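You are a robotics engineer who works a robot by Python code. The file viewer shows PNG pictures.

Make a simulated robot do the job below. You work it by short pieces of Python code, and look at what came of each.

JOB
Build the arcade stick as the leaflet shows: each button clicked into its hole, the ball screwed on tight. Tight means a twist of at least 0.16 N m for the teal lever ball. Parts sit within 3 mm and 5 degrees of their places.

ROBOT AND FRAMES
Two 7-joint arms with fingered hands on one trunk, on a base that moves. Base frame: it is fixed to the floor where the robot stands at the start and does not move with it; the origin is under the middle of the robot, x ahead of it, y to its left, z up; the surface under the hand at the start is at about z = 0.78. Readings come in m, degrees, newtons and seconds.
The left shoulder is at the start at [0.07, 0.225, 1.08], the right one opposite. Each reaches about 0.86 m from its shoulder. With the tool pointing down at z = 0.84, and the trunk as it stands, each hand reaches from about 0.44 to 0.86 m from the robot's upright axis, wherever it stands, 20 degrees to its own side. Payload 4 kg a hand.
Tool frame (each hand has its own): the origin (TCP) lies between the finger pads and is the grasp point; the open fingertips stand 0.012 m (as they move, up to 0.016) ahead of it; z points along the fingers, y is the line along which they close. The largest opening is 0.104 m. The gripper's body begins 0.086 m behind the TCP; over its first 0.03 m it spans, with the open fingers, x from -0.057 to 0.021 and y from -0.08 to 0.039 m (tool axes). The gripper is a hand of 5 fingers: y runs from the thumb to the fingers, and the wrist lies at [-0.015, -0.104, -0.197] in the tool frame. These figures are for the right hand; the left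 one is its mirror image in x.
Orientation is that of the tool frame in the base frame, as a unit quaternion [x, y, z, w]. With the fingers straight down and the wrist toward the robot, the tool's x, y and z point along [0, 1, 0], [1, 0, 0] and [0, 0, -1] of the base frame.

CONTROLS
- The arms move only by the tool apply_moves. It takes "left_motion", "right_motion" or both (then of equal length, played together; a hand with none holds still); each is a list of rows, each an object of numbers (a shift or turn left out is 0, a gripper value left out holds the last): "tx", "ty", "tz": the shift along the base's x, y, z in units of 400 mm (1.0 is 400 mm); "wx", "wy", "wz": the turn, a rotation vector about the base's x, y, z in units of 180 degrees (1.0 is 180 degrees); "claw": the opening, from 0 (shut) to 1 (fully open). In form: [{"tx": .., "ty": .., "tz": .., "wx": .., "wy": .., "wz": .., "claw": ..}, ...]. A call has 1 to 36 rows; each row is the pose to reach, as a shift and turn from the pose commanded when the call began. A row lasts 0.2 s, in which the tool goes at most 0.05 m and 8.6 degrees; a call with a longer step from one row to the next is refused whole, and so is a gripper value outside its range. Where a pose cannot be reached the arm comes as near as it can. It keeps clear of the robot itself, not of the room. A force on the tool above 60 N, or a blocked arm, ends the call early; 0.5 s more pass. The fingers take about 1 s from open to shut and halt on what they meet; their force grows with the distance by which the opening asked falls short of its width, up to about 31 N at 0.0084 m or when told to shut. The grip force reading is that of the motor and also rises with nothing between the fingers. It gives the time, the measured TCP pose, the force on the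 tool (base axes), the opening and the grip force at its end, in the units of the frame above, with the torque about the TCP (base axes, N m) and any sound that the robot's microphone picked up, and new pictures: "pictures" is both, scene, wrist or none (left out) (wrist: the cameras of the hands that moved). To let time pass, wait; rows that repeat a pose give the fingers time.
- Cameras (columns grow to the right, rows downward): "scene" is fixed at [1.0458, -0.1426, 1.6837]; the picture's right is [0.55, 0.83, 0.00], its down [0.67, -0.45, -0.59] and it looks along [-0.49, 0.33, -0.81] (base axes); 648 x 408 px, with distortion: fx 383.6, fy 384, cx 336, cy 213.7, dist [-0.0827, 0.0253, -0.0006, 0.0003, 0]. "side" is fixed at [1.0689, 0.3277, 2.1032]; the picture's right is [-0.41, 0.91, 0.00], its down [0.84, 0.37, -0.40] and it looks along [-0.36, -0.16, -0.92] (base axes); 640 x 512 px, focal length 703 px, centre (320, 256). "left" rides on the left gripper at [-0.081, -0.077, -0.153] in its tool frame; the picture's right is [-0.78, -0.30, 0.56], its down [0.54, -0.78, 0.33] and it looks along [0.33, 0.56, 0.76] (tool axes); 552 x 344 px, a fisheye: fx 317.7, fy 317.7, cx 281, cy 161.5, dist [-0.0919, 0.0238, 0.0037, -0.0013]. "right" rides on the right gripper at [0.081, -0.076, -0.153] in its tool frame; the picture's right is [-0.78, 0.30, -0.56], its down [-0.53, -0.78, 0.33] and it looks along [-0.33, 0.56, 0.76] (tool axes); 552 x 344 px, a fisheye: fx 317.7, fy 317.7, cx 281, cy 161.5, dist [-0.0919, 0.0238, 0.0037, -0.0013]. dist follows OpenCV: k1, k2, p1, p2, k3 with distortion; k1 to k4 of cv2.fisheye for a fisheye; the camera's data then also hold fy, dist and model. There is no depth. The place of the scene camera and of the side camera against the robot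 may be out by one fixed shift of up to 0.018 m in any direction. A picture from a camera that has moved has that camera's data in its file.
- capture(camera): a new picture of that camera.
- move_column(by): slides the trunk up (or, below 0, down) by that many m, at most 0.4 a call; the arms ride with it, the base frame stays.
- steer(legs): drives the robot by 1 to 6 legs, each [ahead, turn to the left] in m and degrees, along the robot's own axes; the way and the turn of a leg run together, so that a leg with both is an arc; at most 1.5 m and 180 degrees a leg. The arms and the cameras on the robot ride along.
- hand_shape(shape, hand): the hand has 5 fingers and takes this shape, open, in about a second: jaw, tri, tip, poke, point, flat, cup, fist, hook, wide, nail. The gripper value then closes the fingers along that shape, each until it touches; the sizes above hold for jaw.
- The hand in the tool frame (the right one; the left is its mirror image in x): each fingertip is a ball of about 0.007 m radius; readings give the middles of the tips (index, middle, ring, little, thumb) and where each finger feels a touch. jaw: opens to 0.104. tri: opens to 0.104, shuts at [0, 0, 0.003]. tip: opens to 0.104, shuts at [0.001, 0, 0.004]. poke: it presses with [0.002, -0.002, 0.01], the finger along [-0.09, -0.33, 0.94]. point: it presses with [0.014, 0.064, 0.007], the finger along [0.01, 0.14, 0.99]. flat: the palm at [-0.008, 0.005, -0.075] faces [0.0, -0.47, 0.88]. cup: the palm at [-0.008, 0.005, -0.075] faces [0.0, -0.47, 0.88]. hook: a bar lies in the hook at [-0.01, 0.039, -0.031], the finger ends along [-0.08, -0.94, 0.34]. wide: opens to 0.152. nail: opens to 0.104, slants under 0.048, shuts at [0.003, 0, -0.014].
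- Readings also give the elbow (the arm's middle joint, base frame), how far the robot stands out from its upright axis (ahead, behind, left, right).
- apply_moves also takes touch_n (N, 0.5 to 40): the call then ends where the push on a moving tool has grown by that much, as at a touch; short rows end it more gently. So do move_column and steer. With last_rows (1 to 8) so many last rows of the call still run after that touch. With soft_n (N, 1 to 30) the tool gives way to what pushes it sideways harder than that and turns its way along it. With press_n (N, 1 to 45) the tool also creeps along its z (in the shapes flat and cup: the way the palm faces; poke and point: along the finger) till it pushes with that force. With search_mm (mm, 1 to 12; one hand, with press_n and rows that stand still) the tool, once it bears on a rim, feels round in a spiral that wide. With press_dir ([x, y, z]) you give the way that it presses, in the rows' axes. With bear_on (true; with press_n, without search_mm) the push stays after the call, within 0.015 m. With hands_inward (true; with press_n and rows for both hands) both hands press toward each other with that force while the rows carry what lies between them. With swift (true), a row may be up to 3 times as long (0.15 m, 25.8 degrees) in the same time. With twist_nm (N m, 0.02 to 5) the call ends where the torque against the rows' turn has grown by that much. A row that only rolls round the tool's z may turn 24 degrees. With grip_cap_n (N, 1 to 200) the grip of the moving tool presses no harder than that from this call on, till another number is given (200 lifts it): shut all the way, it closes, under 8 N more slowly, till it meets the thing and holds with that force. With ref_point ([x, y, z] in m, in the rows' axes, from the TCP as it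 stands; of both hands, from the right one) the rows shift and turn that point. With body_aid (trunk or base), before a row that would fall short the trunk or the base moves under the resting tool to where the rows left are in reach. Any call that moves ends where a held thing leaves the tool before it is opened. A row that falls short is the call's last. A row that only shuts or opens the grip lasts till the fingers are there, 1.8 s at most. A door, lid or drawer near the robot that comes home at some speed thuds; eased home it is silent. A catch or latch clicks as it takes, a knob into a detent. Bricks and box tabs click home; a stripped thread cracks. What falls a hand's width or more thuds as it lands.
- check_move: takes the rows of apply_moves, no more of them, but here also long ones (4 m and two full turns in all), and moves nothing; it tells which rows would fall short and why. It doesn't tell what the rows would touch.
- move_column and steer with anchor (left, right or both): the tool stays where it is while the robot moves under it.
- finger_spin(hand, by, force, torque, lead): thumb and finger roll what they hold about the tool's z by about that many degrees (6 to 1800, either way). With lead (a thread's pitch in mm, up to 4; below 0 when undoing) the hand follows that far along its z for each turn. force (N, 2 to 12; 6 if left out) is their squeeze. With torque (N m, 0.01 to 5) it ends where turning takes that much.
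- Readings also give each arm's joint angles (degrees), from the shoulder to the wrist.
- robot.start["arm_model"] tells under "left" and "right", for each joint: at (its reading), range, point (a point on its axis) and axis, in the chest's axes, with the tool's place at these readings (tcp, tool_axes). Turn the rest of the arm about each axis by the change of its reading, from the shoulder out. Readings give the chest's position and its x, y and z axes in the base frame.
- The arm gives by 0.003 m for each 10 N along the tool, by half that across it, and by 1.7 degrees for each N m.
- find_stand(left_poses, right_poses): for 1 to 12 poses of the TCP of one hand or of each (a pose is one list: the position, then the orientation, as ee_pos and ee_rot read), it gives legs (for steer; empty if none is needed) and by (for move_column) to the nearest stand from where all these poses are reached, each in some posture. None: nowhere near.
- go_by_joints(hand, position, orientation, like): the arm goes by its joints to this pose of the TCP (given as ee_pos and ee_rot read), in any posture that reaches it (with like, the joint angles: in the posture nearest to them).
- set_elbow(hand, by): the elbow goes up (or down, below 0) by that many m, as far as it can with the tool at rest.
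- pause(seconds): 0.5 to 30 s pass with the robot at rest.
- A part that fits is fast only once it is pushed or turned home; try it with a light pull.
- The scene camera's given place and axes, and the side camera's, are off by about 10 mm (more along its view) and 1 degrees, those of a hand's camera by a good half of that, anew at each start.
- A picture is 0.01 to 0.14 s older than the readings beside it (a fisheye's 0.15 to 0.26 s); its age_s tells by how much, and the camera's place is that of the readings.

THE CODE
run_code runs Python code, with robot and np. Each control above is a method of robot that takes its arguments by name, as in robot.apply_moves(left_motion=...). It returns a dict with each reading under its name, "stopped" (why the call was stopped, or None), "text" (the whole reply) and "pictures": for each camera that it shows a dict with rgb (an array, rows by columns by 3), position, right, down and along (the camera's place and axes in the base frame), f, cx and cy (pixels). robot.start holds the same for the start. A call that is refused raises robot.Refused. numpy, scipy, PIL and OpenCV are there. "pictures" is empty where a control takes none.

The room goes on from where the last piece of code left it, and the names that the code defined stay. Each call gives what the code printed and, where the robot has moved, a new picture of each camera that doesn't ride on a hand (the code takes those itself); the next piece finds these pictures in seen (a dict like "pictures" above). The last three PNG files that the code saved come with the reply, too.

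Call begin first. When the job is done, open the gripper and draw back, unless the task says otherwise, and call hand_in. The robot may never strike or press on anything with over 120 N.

Request:
begin()

```text
The code runs in /workdir/runs/start0.
time: 0.0
left_ee_pos: [0.352, 0.499, 1.1033]
left_ee_rot: [0.707, 0.707, 0.0, 0.0]
left_wrist_force: [0.4, -0.1, -0.7]
left_moment: [-0.03, -0.01, 0.02]
left_width: 0.1037
left_grip_force: 0.2
left_shape: jaw
left_fingertips: [[-0.0045, 0.0577, 0.0024], [0.0108, 0.0592, 0.0033], [0.0279, 0.0602, 0.0006], [0.0421, 0.0578, -0.0192], [0.0008, -0.0591, 0.0022]]
left_joint angles: [0.1, 79.5, 56.0, 109.6, 88.2, -110.2, 11.6]
left_elbow: [0.0807, 0.5534, 1.0367]
right_ee_pos: [0.5805, 0.0222, 1.1076]
right_ee_rot: [0.707, 0.707, 0.0, 0.001]
right_wrist_force: [0.0, -0.1, 0.3]
right_moment: [-0.03, 0.06, 0.04]
right_width: 0.1035
right_grip_force: 0.1
right_shape: jaw
right_fingertips: [[0.006, 0.0585, 0.0029], [-0.0106, 0.059, 0.0036], [-0.0275, 0.0587, -0.0002], [-0.0428, 0.0568, -0.019], [0.0005, -0.0594, 0.0025]]
right_joint angles: [107.9, 10.3, -74.6, 79.6, -110.8, 97.7, -114.6]
right_elbow: [0.3814, -0.2653, 1.1867]
trunk travel left (down, up): [-0.575, 0.365]
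robot x, y, heading: [0.0009, -0.0018, 0.2]
stands out: [0.657, 0.27, 0.613, 0.337]
chest position: [-0.0003, -0.0003, 1.0834]
chest axes: [[1.0, 0.0, -0.0002], [0.0, 1.0, -0.0002], [0.0002, 0.0002, 1.0]]
at 0 s; pictures: scene, side
```

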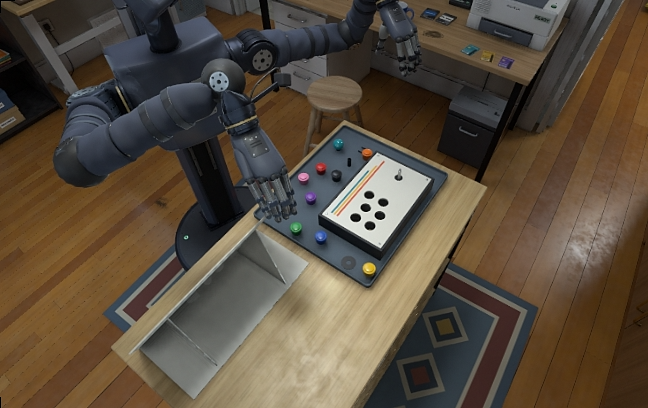

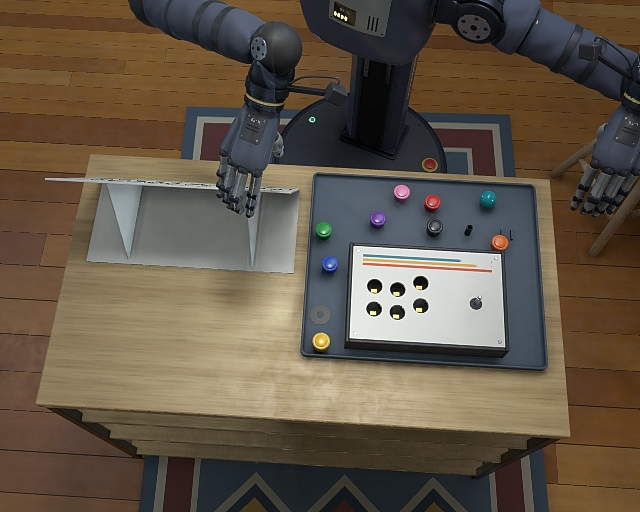

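```python
import numpy as np, cv2, os
from PIL import Image
print(os.getcwd())
print(robot.start.keys())
def save(p,name,scale=1,box=None):
    im=Image.fromarray(p['rgb'])
    if box: im=im.crop(box)
    if scale!=1: im=im.resize((int(im.width*scale),int(im.height*scale)),Image.LANCZOS)
    im.save(name)
for k,v in robot.start['pictures'].items():
    print(k,{a:b for a,b in v.items() if a!='rgb'})
save(robot.start['pictures']['side'],'side0.png',4,(290,160,570,380))
r=robot.capture(camera='right'); l=robot.capture(camera='left')
print(r.keys()); print(r['text'])
save(r['pictures']['right'],'r.png',2); save(l['pictures']['left'],'l.png',2)
print({a:b for a,b in r['pictures']['right'].items() if a!='rgb'})
print(robot.start['arm_model'])
```

```text
/workdir/runs/start0
dict_keys(['stopped', 'text', 'time', 'left_ee_pos', 'left_ee_rot', 'left_wrist_force', 'left_moment', 'left_width', 'left_grip_force', 'left_shape', 'left_fingertips', 'left_joint angles', 'left_elbow', 'right_ee_pos', 'right_ee_rot', 'right_wrist_force', 'right_moment', 'right_width', 'right_grip_force', 'right_shape', 'right_fingertips', 'right_joint angles', 'right_elbow', 'trunk travel left (down, up)', 'robot x, y, heading', 'stands out', 'chest position', 'chest axes', 'pictures', 'arm_model'])
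scene {'position': array([ 1.0458, -0.1426,  1.6837]), 'right': array([0.5546, 0.8321, 0.    ]), 'down': array([ 0.6715, -0.4476, -0.5906]), 'along': array([-0.4914,  0.3275, -0.807 ]), 'f': 383.6, 'cx': 336.0, 'cy': 213.7, 'fy': 384.0, 'dist': array([-0.0827,  0.0253, -0.0006,  0.0003,  0.    ]), 'model': 'radial', 'age_s': 0.105}
right {'position': array([0.504 , 0.1025, 1.2601]), 'right': array([ 0.2966, -0.7761,  0.5564]), 'down': array([-0.7774, -0.5347, -0.3313]), 'along': array([ 0.5546, -0.3344, -0.7619]), 'f': 317.7, 'cx': 281.0, 'cy': 161.5, 'fy': 317.7, 'dist': array([-0.0919,  0.0238,  0.0037, -0.0013]), 'model': 'fisheye', 'age_s': 0.221}
left {'position': array([0.2755, 0.4172, 1.2542]), 'right': array([-0.2973, -0.7769, -0.5551]), 'down': array([-0.7768,  0.5348, -0.3325]), 'along': array([ 0.5551,  0.3324, -0.7625]), 'f': 317.7, 'cx': 281.0, 'cy': 161.5, 'fy': 317.7, 'dist': array([-0.0919,  0.0238,  0.0037, -0.0013]), 'model': 'fisheye', 'age_s': 0.186}
side {'position': array([1.0689, 0.3277, 2.1032]), 'right': array([-0.4071,  0.9134,  0.    ]), 'down': array([ 0.8375,  0.3732, -0.3991]), 'along': array([-0.3646, -0.1625, -0.9169]), 'f': 703.4, 'cx': 320.0, 'cy': 256.0, 'age_s': 0.106}
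dict_keys(['stopped', 'text', 'taken', 'pictures'])
taken
{'position': array([0.504 , 0.1025, 1.2601]), 'right': array([ 0.2966, -0.7761,  0.5564]), 'down': array([-0.7774, -0.5347, -0.3313]), 'along': array([ 0.5546, -0.3344, -0.7619]), 'f': 317.7, 'cx': 281.0, 'cy': 161.5, 'fy': 317.7, 'dist': array([-0.0919,  0.0238,  0.0037, -0.0013]), 'model': 'fisheye', 'age_s': 0.221}
{'left': {'at': [0.05, 79.53, 56.0, 109.64, 88.18, -110.22, 11.61], 'range': [[-66.0, 170.0], [-23.0, 147.0], [-147.0, 147.0], [2.0, 144.0], [-164.0, 164.0], [-115.0, 115.0], [-172.0, 172.0]], 'point': [[0.0698, 0.1548, -0.0039], [0.0698, 0.2248, -0.0039], [0.0699, 0.3221, -0.0218], [0.0811, 0.5523, -0.0475], [0.137, 0.5531, 0.0369], [0.2478, 0.5133, 0.2117], [0.2809, 0.5133, 0.1678]], 'axis': [[0.0, -1.0, -0.0002], [1.0, 0.0, 0.0011], [-0.0002, -0.9834, 0.1815], [0.8296, -0.1015, -0.549], [-0.5258, 0.1888, -0.8294], [-0.1614, -0.9795, -0.1207], [-0.602, 0.0007, 0.7985]], 'slides': [False, False, False, False, False, False, False], 'tcp': [0.3523, 0.4981, 0.0145], 'tool_axes': [[0.0007, 1.0, -0.0004], [1.0, -0.0007, 0.0002], [0.0002, -0.0004, -1.0]]}, 'right': {'at': [107.88, 10.31, -74.57, 79.64, -110.79, 97.69, -114.64], 'range': [[-66.0, 170.0], [-23.0, 147.0], [-147.0, 147.0], [2.0, 144.0], [-164.0, 164.0], [-115.0, 115.0], [-172.0, 172.0]], 'point': [[0.0698, -0.1552, -0.004], [0.0698, -0.2252, -0.004], [0.1625, -0.243, 0.026], [0.3804, -0.2654, 0.1019], [0.4233, -0.183, 0.142], [0.4759, 0.0069, 0.217], [0.509, 0.0069, 0.1731]], 'axis': [[0.0, -1.0, -0.0002], [0.3073, 0.0002, -0.9516], [0.9362, -0.1791, 0.3022], [-0.3415, -0.262, 0.9026], [0.2494, 0.9007, 0.3558], [-0.7259, 0.4171, -0.5469], [0.6018, 0.0002, -0.7986]], 'slides': [False, False, False, False, False, False, False], 'tcp': [0.5803,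 0.0219, 0.0198], 'tool_axes': [[0.0, 1.0, 0.0002], [1.0, 0.0, 0.0], [0.0, 0.0002, -1.0]]}}
at 0 s; pictures: side0.png, r.png, l.png
```

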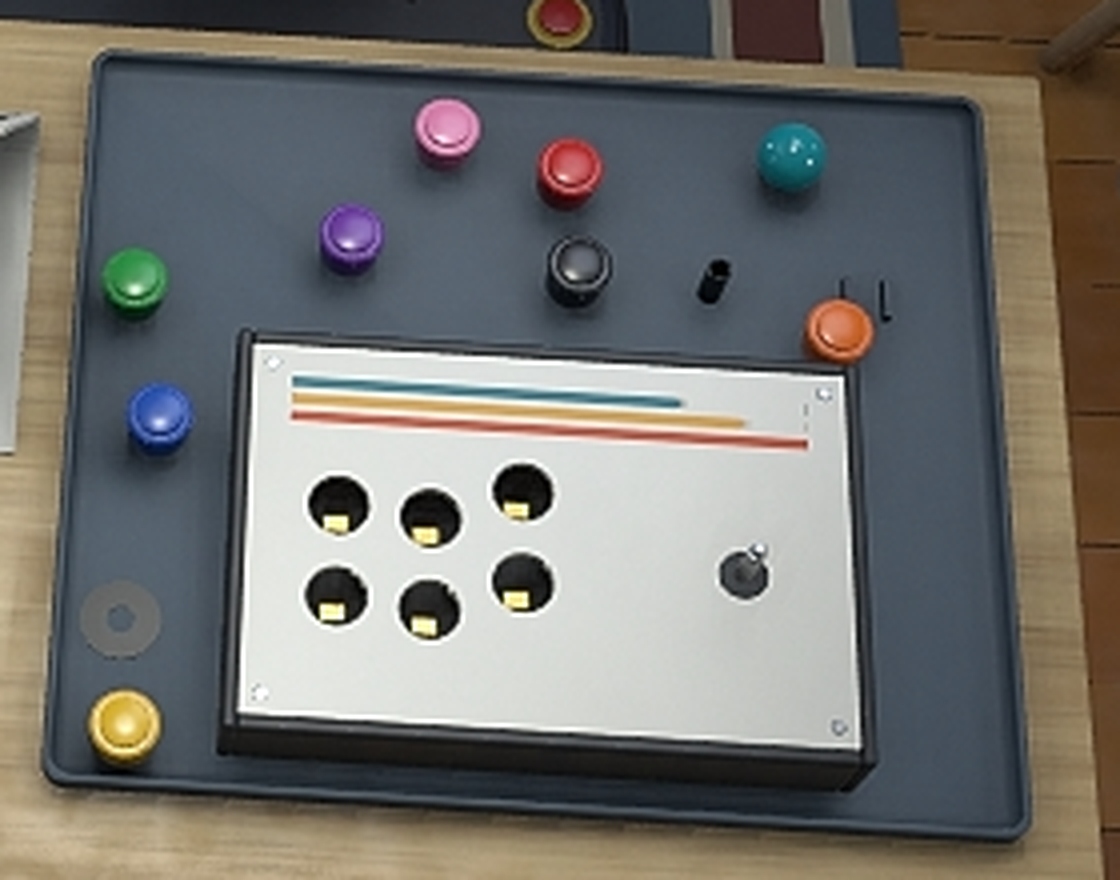

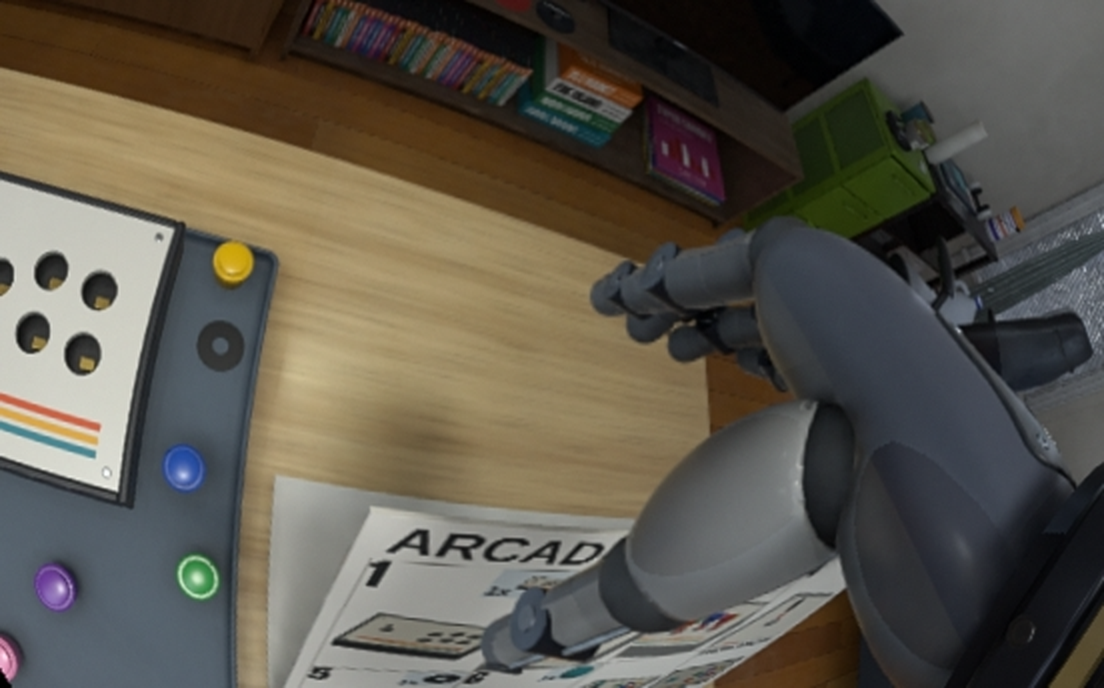

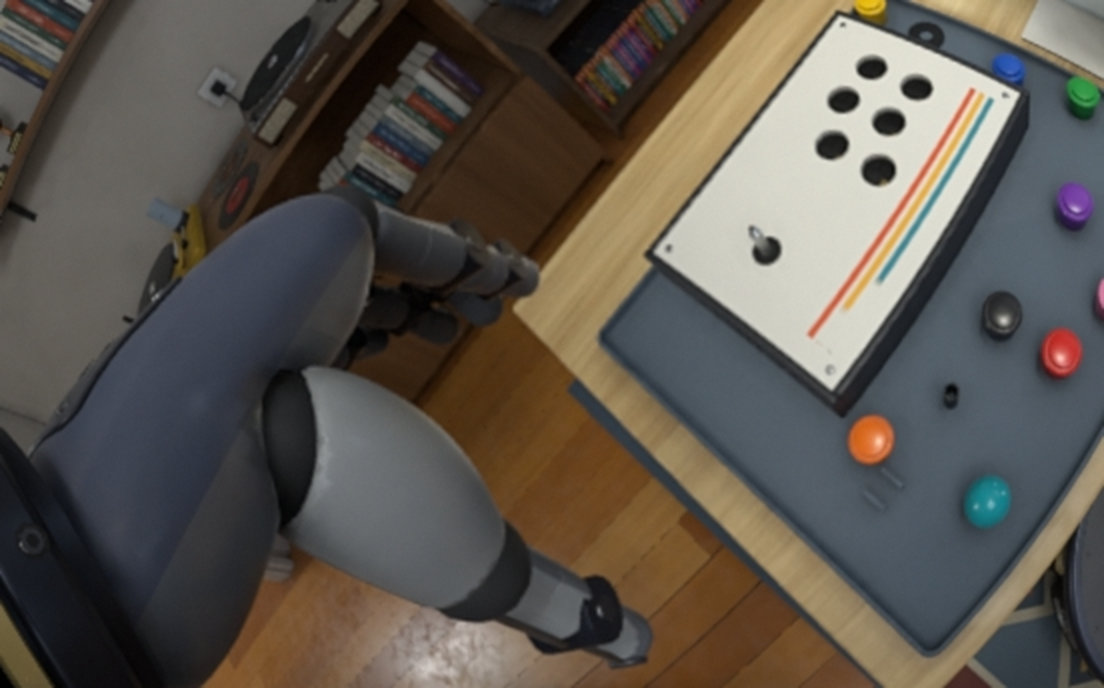

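```python
from scipy.spatial.transform import Rotation as Rot
np.set_printoptions(precision=4,suppress=True,linewidth=160)
def KD(p):
    return np.array([[p['f'],0,p['cx']],[0,p.get('fy',p['f']),p['cy']],[0,0,1.]]), np.array(p.get('dist',np.zeros(5)),float)
def camR(p): return np.stack([p['right'],p['down'],p['along']],1)
def ray(p,uv):
    K,D=KD(p); uv=np.array(uv,float).reshape(-1,1,2)
    if p.get('model')=='fisheye': n=cv2.fisheye.undistortPoints(uv,K,D.reshape(4,1))
    else: n=cv2.undistortPoints(uv,K,D)
    n=n.reshape(-1,2); d=np.c_[n,np.ones(len(n))]@camR(p).T
    return d/np.linalg.norm(d,axis=1,keepdims=True)
def hit(p,uv,z):
    d=ray(p,uv); o=np.array(p['position']); t=(z-o[2])/d[:,2]
    return (o+d*t[:,None]).squeeze()
def proj(p,P):
    P=np.array(P,float).reshape(-1,3); c=(P-p['position'])@camR(p); K,D=KD(p)
    if p.get('model')=='fisheye':
        r=np.hypot(c[:,0],c[:,1]); th=np.arctan2(r,c[:,2]); thd=th*(1+D[0]*th**2+D[1]*th**4+D[2]*th**6+D[3]*th**8)
        s=thd/np.maximum(r,1e-9)
        return np.c_[K[0,0]*c[:,0]*s+K[0,2],K[1,1]*c[:,1]*s+K[1,2]].squeeze()
    uv,_=cv2.projectPoints(c.reshape(-1,1,3),np.zeros(3),np.zeros(3),K,D)
    return uv.reshape(-1,2).squeeze()
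def tri(obs):
    A=np.zeros((3,3));b=np.zeros(3)
    for p,uv in obs:
        d=ray(p,uv)[0]; M=np.eye(3)-np.outer(d,d); A+=M; b+=M@p['position']
    X=np.linalg.solve(A,b)
    return X,[np.round(proj(p,X)-uv,1) for p,uv in obs]
S0=robot.start['pictures']['side']; C0=robot.start['pictures']['scene']; L0=robot.start['pictures']['left']; R0=robot.start['pictures']['right']
pts={'pink':((402,191),(303,177)),'red':((432.5,201),(321,167)),'teal':((488,199),(338.5,144)),'purple':((378,218),(310.5,197)),'black':((435,226),(336,174)),'orange':((500,242),(367,152)),'green':((323.5,229),(296,227)),'blue':((330,263),(321,236)),'yellow':((321,340),(369.5,268)),'washer':((320,314.5),(348.5,262)),'shaft':((479,297.5),(399.5,169)),'sleeve':((469,227),(349,159))}
for k,(a,b) in pts.items(): print(k,*tri([(S0,a),(C0,b)]))
print('leaflet top',tri([(S0,(298,189)),(C0,(258,224))]),tri([(S0,(46,179)),(C0,(131,353))]))
print('table',hit(S0,[(90,155),(550,180),(569,436),(37,404)],0.78))
print('leaf base',hit(S0,[(87,261),(293,272),(298,195)],0.78))
save(C0,'scene0.png',4,(240,110,460,300))
```

```text
pink [0.361  0.1967 0.8313] [array([-0. , -0.3]), array([0.1, 0.1])]
red [0.3578 0.262  0.8327] [array([-0. , -0.4]), array([0.2, 0.2])]
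teal [0.3039 0.3635 0.8298] [array([-0. , -1.1]), array([0.5, 0.5])]
purple [0.4391 0.1752 0.8327] [array([ 0. , -0.3]), array([0.1, 0.1])]
black [0.4059 0.2858 0.8295] [array([ 0. , -1.1]), array([0.5, 0.5])]
orange [0.3868 0.4158 0.8328] [array([ 0. , -1.8]), array([0.8, 0.7])]
green [0.5107 0.0865 0.8416] [array([ 0. , -0.1]), array([0. , 0.1])]
blue [0.5713 0.1273 0.8398] [array([ 0. , -0.5]), array([0.2, 0.3])]
yellow [0.7207 0.175  0.8447] [array([ 0.2, -1.2]), array([0.6, 0.7])]
washer [0.6683 0.1496 0.8214] [array([ 0.2, -1.4]), array([0.7, 0.7])]
shaft [0.5407 0.4112 0.8949] [array([ 0.2, -2.7]), array([1.3, 1.2])]
sleeve [0.384  0.3486 0.8381] [array([ 0. , -1.4]), array([0.7, 0.6])]
leaflet top (array([0.4538, 0.0048, 0.852 ]), [array([-0. , -0.4]), array([0.2, 0.2])]) (array([ 0.7272, -0.3178,  1.0907]), [array([0.3, 2.3]), array([-2. , -1.4])])
table [[ 0.5275 -0.4647  0.78  ]
 [ 0.1782  0.4728  0.78  ]
 [ 0.6866  0.6606  0.78  ]
 [ 1.0364 -0.2692  0.78  ]]
leaf base [[ 0.7469 -0.3376  0.78  ]
 [ 0.5974  0.0575  0.78  ]
 [ 0.4323 -0.0074  0.78  ]]
at 0 s; pictures: scene0.png
```

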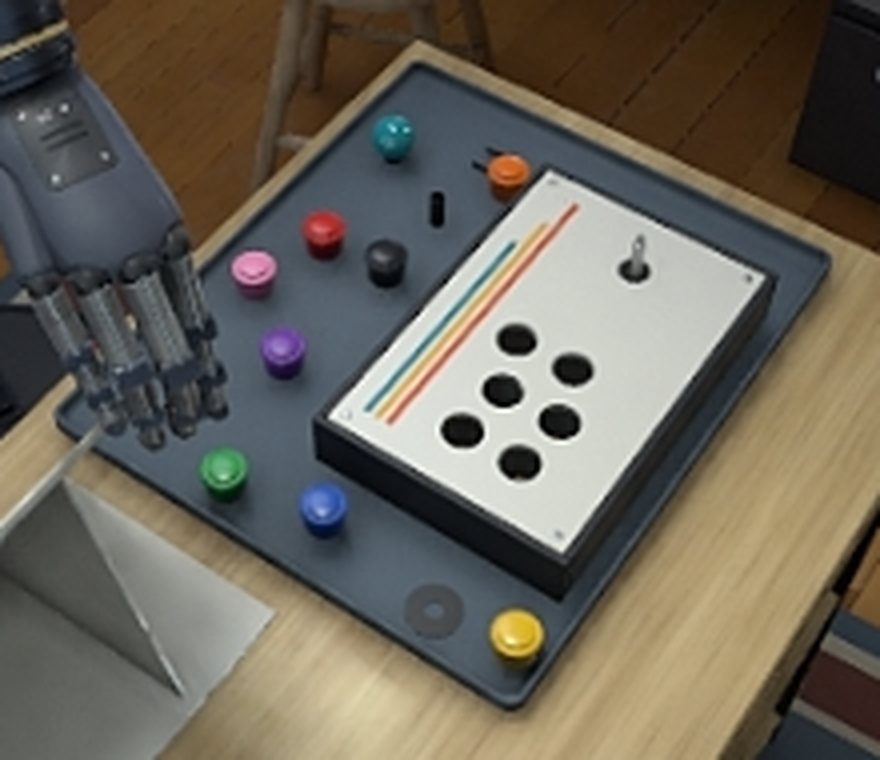

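```python
print(tri([(R0,(186,253.5)),(C0,(258,224))]))
print(tri([(R0,(186,253.5)),(S0,(218,186))]))
print(tri([(R0,(137,239)),(S0,(293,272)),(C0,(308,263))]))
ST={'last':robot.start}
def upd(r):
    if 'left_ee_pos' in r: ST['last']=r
    return r
def pose(h):
    r=ST['last']; return np.array(r[h+'_ee_pos'],float),Rot.from_quat(r[h+'_ee_rot'])
RD=Rot.from_matrix(np.array([[0,1,0],[1,0,0],[0,0,-1.]]).T)
def Rz(a): return Rot.from_euler('z',a,degrees=True)
def Ry(a): return Rot.from_euler('y',a,degrees=True)
def Rx(a): return Rot.from_euler('x',a,degrees=True)
def row(d,w=(0,0,0),claw=None):
    o=dict(tx=float(d[0])/0.4,ty=float(d[1])/0.4,tz=float(d[2])/0.4,wx=float(w[0])/np.pi,wy=float(w[1])/np.pi,wz=float(w[2])/np.pi)
    if claw is not None: o['claw']=float(claw)
    return o
def mkrows(h,p=None,R=None,claw=None,step=0.035,astep=7,hold=0):
    p0,R0_=pose(h)
    d=np.zeros(3) if p is None else np.array(p,float)-p0
    w=np.zeros(3) if R is None else (R*R0_.inv()).as_rotvec()
    n=int(max(1,np.ceil(np.linalg.norm(d)/step),np.ceil(np.degrees(np.linalg.norm(w))/astep)))
    rows=[row(d*(i+1)/n,w*(i+1)/n,claw) for i in range(n)]
    return rows+[rows[-1]]*hold
def brief(r,h):
    print(h,'t',r.get('time'),'pos',np.array(r[h+'_ee_pos']),'rot',np.array(r[h+'_ee_rot']),'F',r[h+'_wrist_force'],'M',r[h+'_moment'],'w',r[h+'_width'],'gf',r[h+'_grip_force'],'stopped',r['stopped'])
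    for ln in r['text'].split('\n'):
        k=ln.split(':')[0]
        if k not in robot.start and k not in('time',): print('   >',ln)
def go(h,p=None,R=None,claw=None,step=0.035,astep=7,hold=0,quiet=False,**kw):
    rows=mkrows(h,p,R,claw,step,astep,hold)
    r=upd(robot.apply_moves(**{h+'_motion':rows},**kw))
    if not quiet: brief(r,h)
    return r
def rel(h,d,**kw): return go(h,pose(h)[0]+np.array(d,float),**kw)
def chk(h,p=None,R=None):
    r=robot.check_move(**{h+'_motion':mkrows(h,p,R)}); print(r['text']); return r
def cap(c):
    return robot.capture(camera=c)['pictures'][c]
Rv=Rz(21)*Ry(-45)*RD
print(Rv.as_matrix(), Rv.apply([0.081,-0.076,-0.153]))
chk('right',[0.58,0.022,1.2])
chk('right',[0.40,-0.25,1.08],Rv)
```

```text
(array([0.5527, 0.0076, 0.9723]), [array([19.3, 21.8]), array([12.4, -0.7])])
(array([ 0.5741, -0.0241,  0.9989]), [array([66.8, 15.2]), array([34.5, 10.9])])
(array([0.5899, 0.0651, 0.7776]), [array([ 2.7, -2.8]), array([ 5. , -1.3]), array([-1.9,  1.6])])
[[-0.3584  0.6601  0.6601]
 [ 0.9336  0.2534  0.2534]
 [ 0.      0.7071 -0.7071]] [-0.1802  0.0176  0.0544]
every row is in reach
right fingertips at the last pose, as now bent (base frame): [[0.638, 0.028, 1.196], [0.639, 0.011, 1.195], [0.639, -0.006, 1.199], [0.637, -0.021, 1.218], [0.521, 0.022, 1.197]]
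right hand would fall short: row 8, 9, 10 (row 8: joint 4 at its end (1 is at the shoulder); short by 0.033 m and 5.0 degrees; the last pose is in reach with the trunk moved by -0.1 m; with body_aid the robot looks for a place from which the rows are in reach)
right fingertips at the last pose, as now bent (base frame): [[0.438, -0.229, 1.118], [0.446, -0.244, 1.118], [0.449, -0.261, 1.121], [0.441, -0.281, 1.133], [0.362, -0.265, 1.036]]
at 0 s; pictures: scene, side
```

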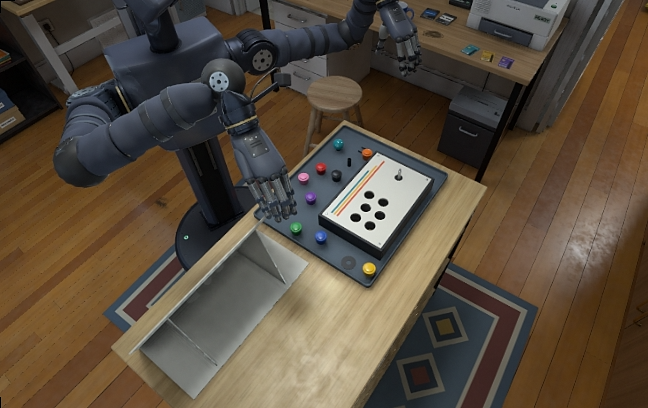

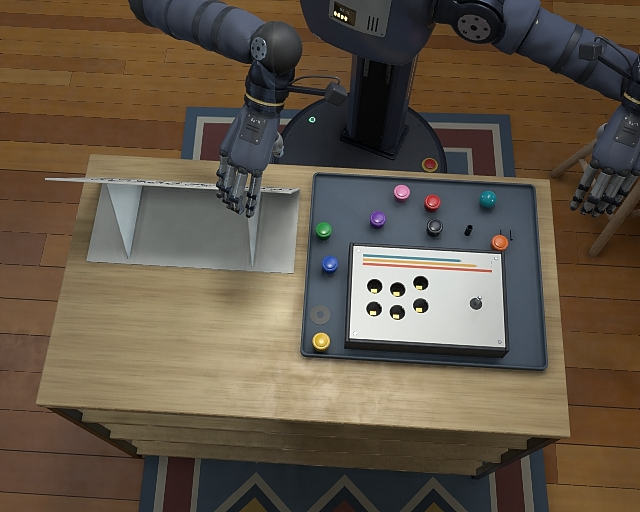

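```python
go('right',[0.56,0.022,1.2])
Rv=Rz(21)*Ry(-30)*RD
chk('right',[0.44,-0.2,1.17],Rv)
chk('right',[0.44,-0.2,1.10],Rv)
```

```text
right t 1.8 pos [0.5609 0.024  1.1985] rot [0.707 0.707 0.    0.001] F [-0.4, 0.2, -0.4] M [0.01, 0.02, 0.02] w 0.1035 gf 0.0 stopped None
   > right joints allow a turn about the tool's z of: [50.0, -50.0]
every row is in reach
right fingertips at the last pose, as now bent (base frame): [[0.485, -0.178, 1.197], [0.493, -0.193, 1.196], [0.497, -0.21, 1.2], [0.492, -0.228, 1.215], [0.392, -0.22, 1.139]]
every row is in reach
right fingertips at the last pose, as now bent (base frame): [[0.485, -0.178, 1.127], [0.493, -0.193, 1.126], [0.497, -0.21, 1.13], [0.492, -0.228, 1.145], [0.392, -0.22, 1.069]]
at 2 s; pictures: scene, side
```

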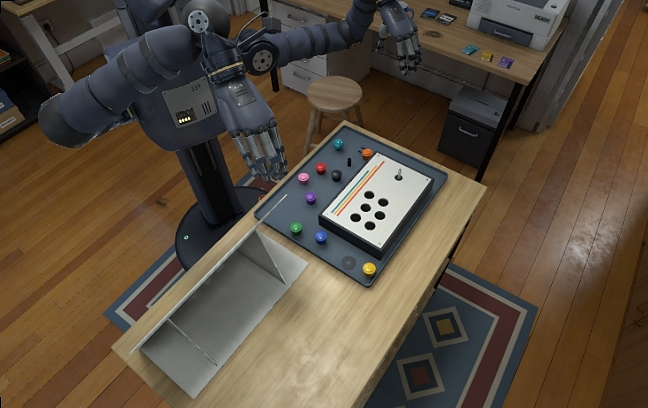

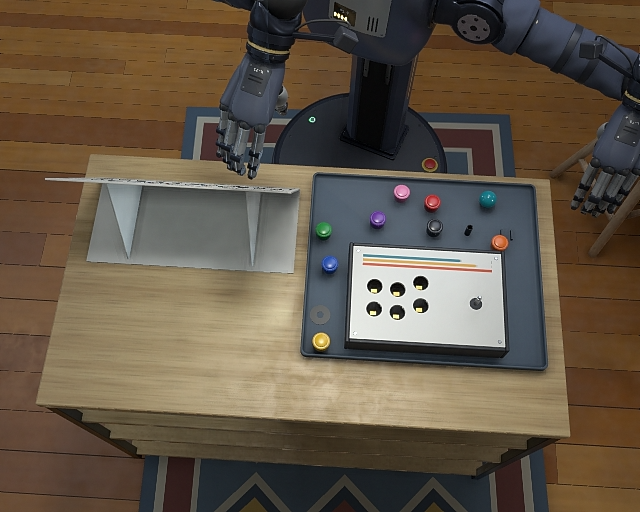

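```python
print(tri([(R0,(186,253.5)),(C0,(287,195)),(S0,(283,191))]))
go('right',[0.44,-0.2,1.19],Rv)
go('right',[0.44,-0.2,1.10],Rv,hold=2)
p1=cap('right'); save(p1,'r.png',2.5)
```

```text
(array([0.5569, 0.0465, 1.0446]), [array([ 9.6, -7.4]), array([-4.3,  2.1]), array([ 8.7, -0. ])])
right t 4.6 pos [ 0.439  -0.2027  1.1902] rot [0.547 0.796 0.214 0.146] F [0.1, 0.3, -1.0] M [0.03, 0.0, -0.01] w 0.1036 gf 0.1 stopped None
   > right joints allow a turn about the tool's z of: [320.0, -20.0]
right t 6.6 pos [ 0.4406 -0.1973  1.1006] rot [0.547 0.796 0.214 0.146] F [-0.3, -0.3, -0.4] M [0.02, 0.0, 0.01] w 0.1036 gf 0.0 stopped None
   > left_mean force: [0.28, -0.06, 0.19]
   > right_mean force: [-0.03, 0.22, -0.28]
   > right joints allow a turn about the tool's z of: [10.0, -20.0]
at 7 s; pictures: scene, side, r.png
```

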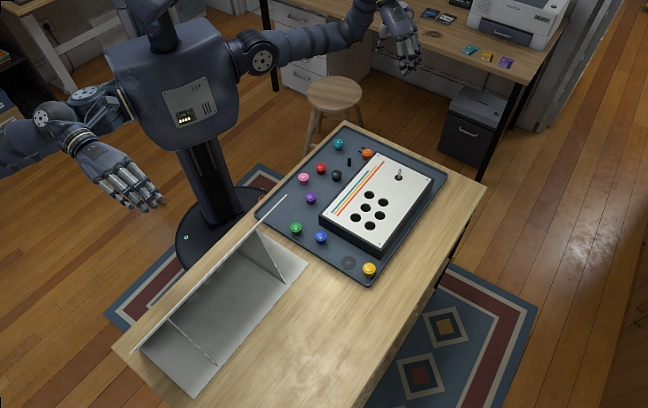

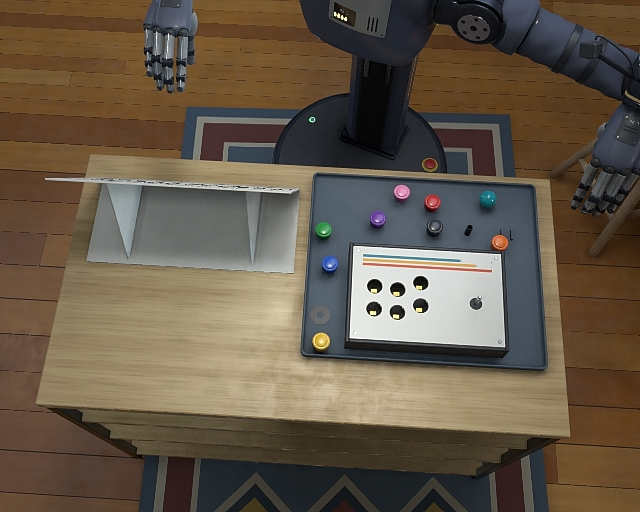

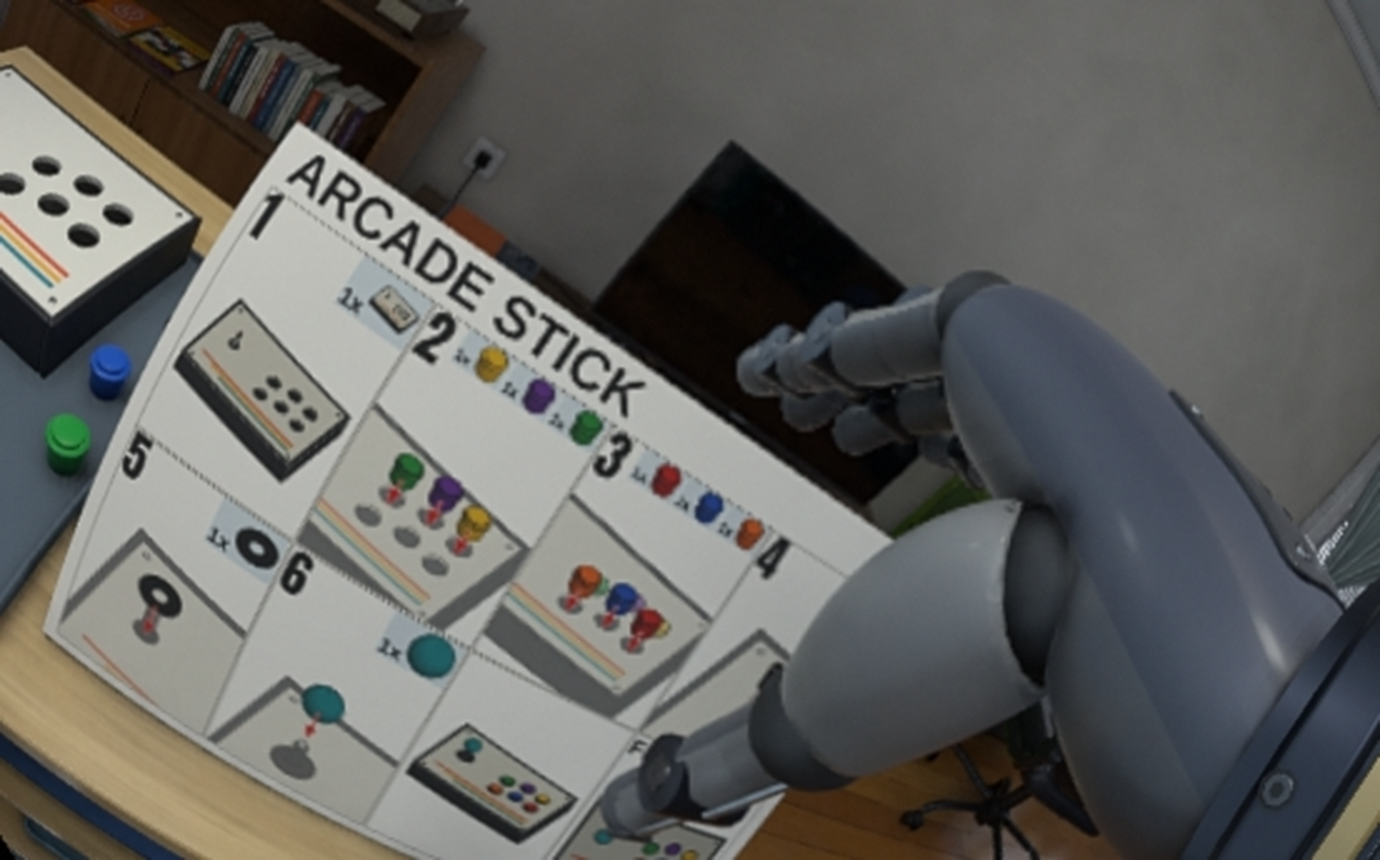

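```python
def rectify(p,o,ex,ey,w,h,ppm):
    xs=(np.arange(int(w*ppm))+.5)/ppm; ys=(np.arange(int(h*ppm))+.5)/ppm
    X,Y=np.meshgrid(xs,ys); P=np.array(o)+X[...,None]*np.array(ex)+Y[...,None]*np.array(ey)
    uv=proj(p,P.reshape(-1,3)).reshape(X.shape+(2,)).astype(np.float32)
    return cv2.remap(p['rgb'],uv[...,0],uv[...,1],cv2.INTER_CUBIC)
go('right',[0.54,-0.36,1.08],Rv,hold=2)
p2=cap('right'); save(p2,'r.png',2.5)
go('right',[0.54,-0.32,1.02],Rv,hold=2)
p3=cap('right'); save(p3,'r2.png',2.5)
```

```text
right t 8.5 pos [ 0.5398 -0.3616  1.0777] rot [0.549 0.795 0.212 0.149] F [-0.2, -0.3, -0.4] M [-0.01, 0.01, 0.01] w 0.1036 gf 0.0 stopped None
   > left_mean force: [0.02, 0.27, 0.48]
   > right_mean force: [0.54, -0.3, 0.16]
   > right joints allow a turn about the tool's z of: [350.0, 0.0]
right t 9.5 pos [ 0.5394 -0.3216  1.0218] rot [0.546 0.797 0.214 0.144] F [0.8, -0.8, -1.2] M [-0.03, 0.02, 0.0] w 0.1036 gf 0.1 stopped None
   > left_mean force: [-0.26, -0.36, 0.15]
   > right_mean force: [0.37, 0.48, -0.51]
   > right joints allow a turn about the tool's z of: [340.0, 0.0]
at 10 s; pictures: scene, side, r.png, r2.png
```

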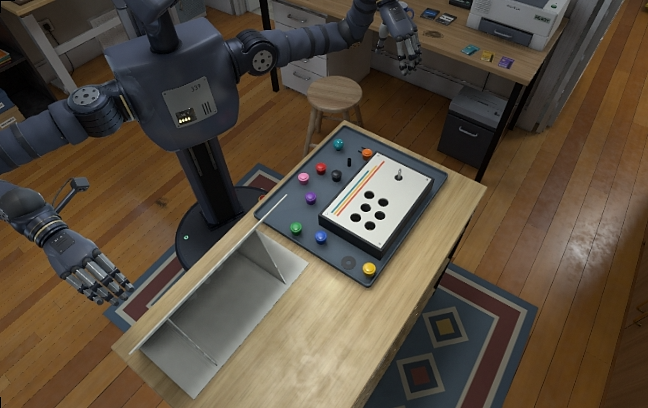

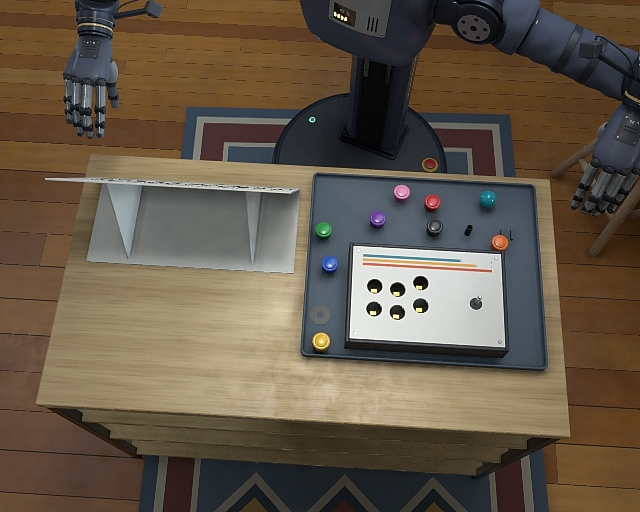

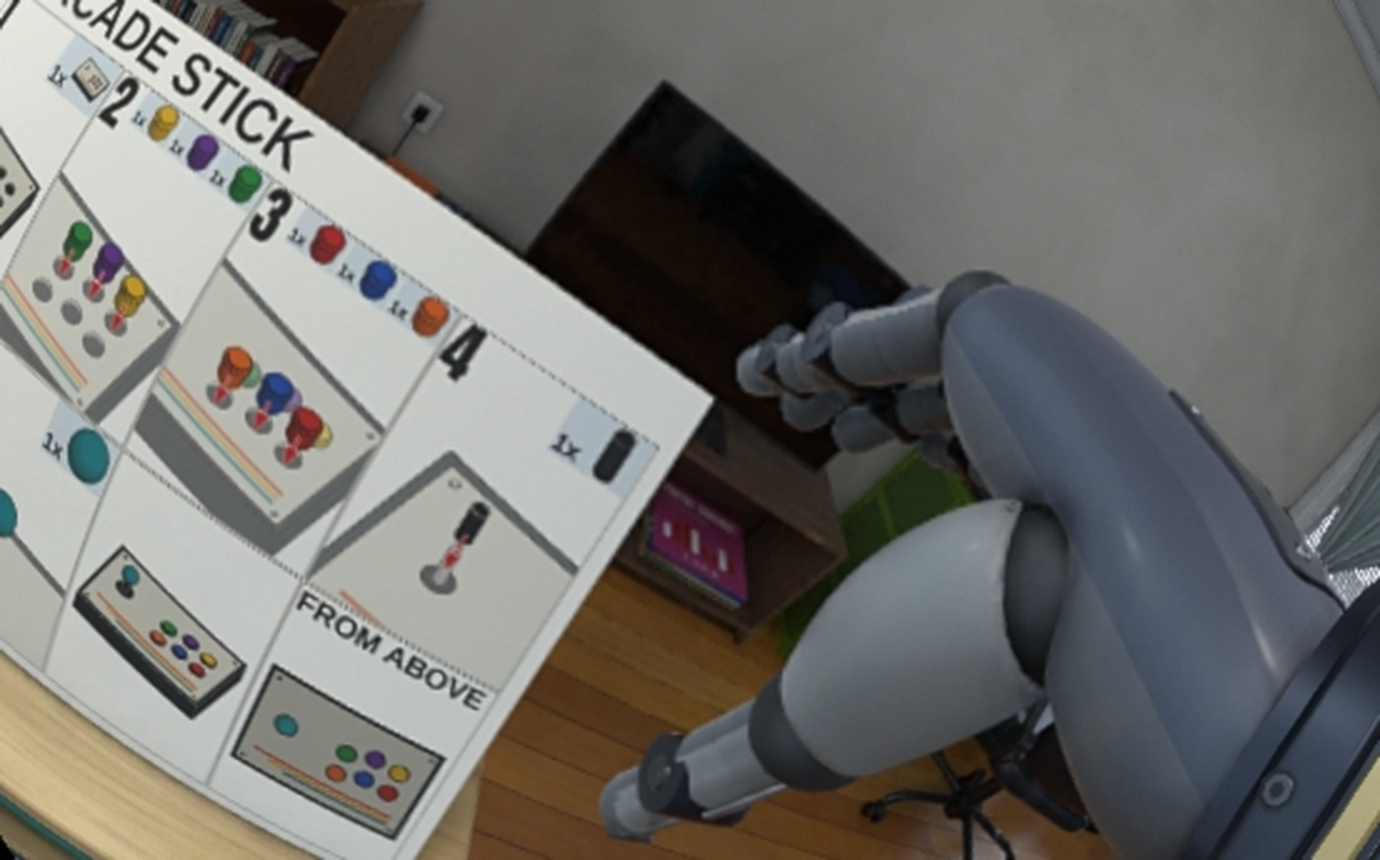

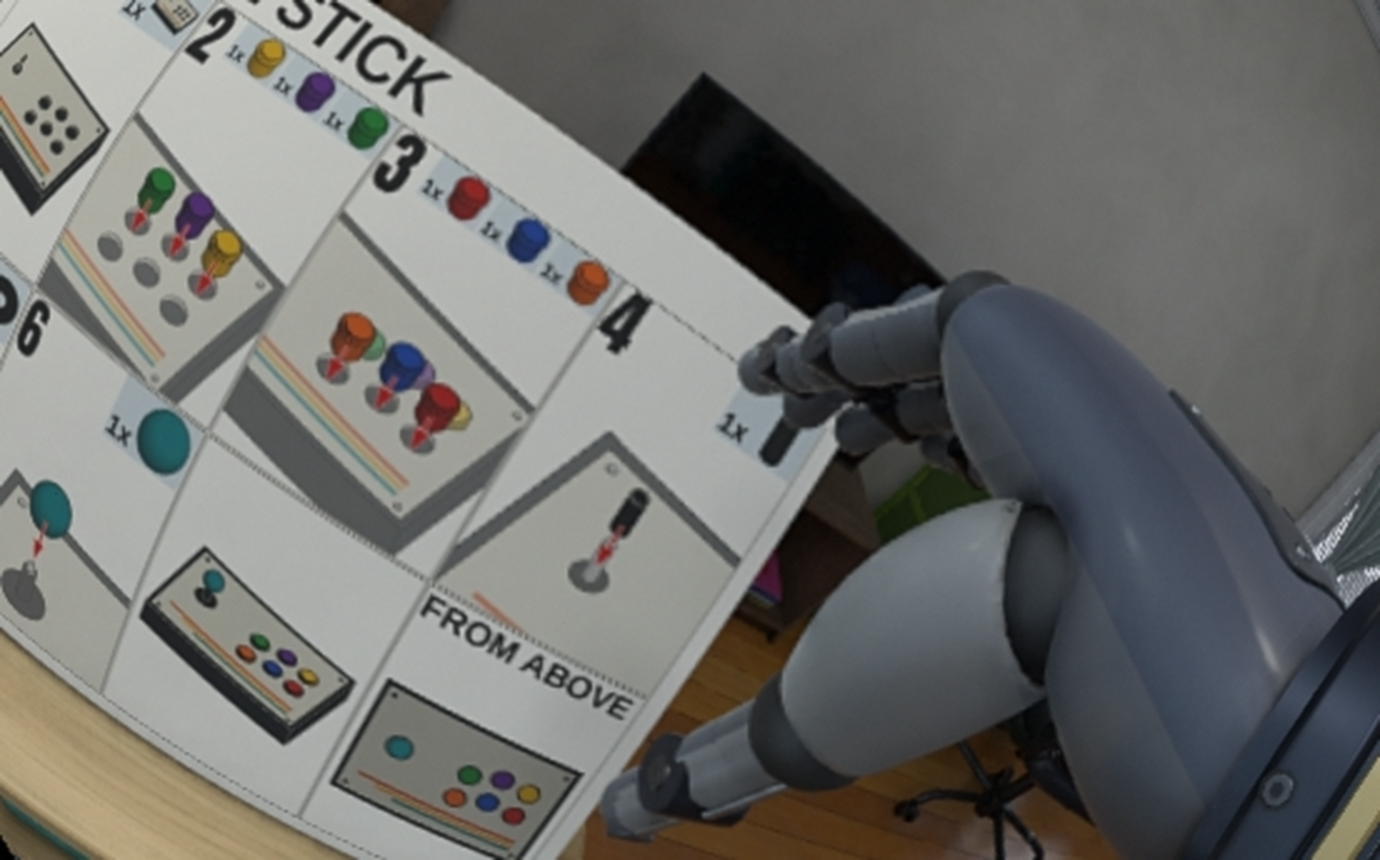

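```python
go('right',[0.475,-0.17,1.0],Rv,hold=2)
p4=cap('right'); save(p4,'r.png',4,(0,0,330,344))
save(p3,'r2.png',5,(0,20,330,344))
```

```text
right t 11.1 pos [ 0.4737 -0.1722  1.0009] rot [0.546 0.796 0.214 0.149] F [-0.4, 0.5, 0.8] M [-0.06, -0.03, -0.02] w 0.1036 gf 0.1 stopped None
   > left_mean force: [0.21, 0.19, 0.18]
   > right_mean force: [-0.12, 0.21, 0.01]
   > right joints allow a turn about the tool's z of: [0.0, -30.0]
at 11 s; pictures: scene, side, r.png, r2.png
```

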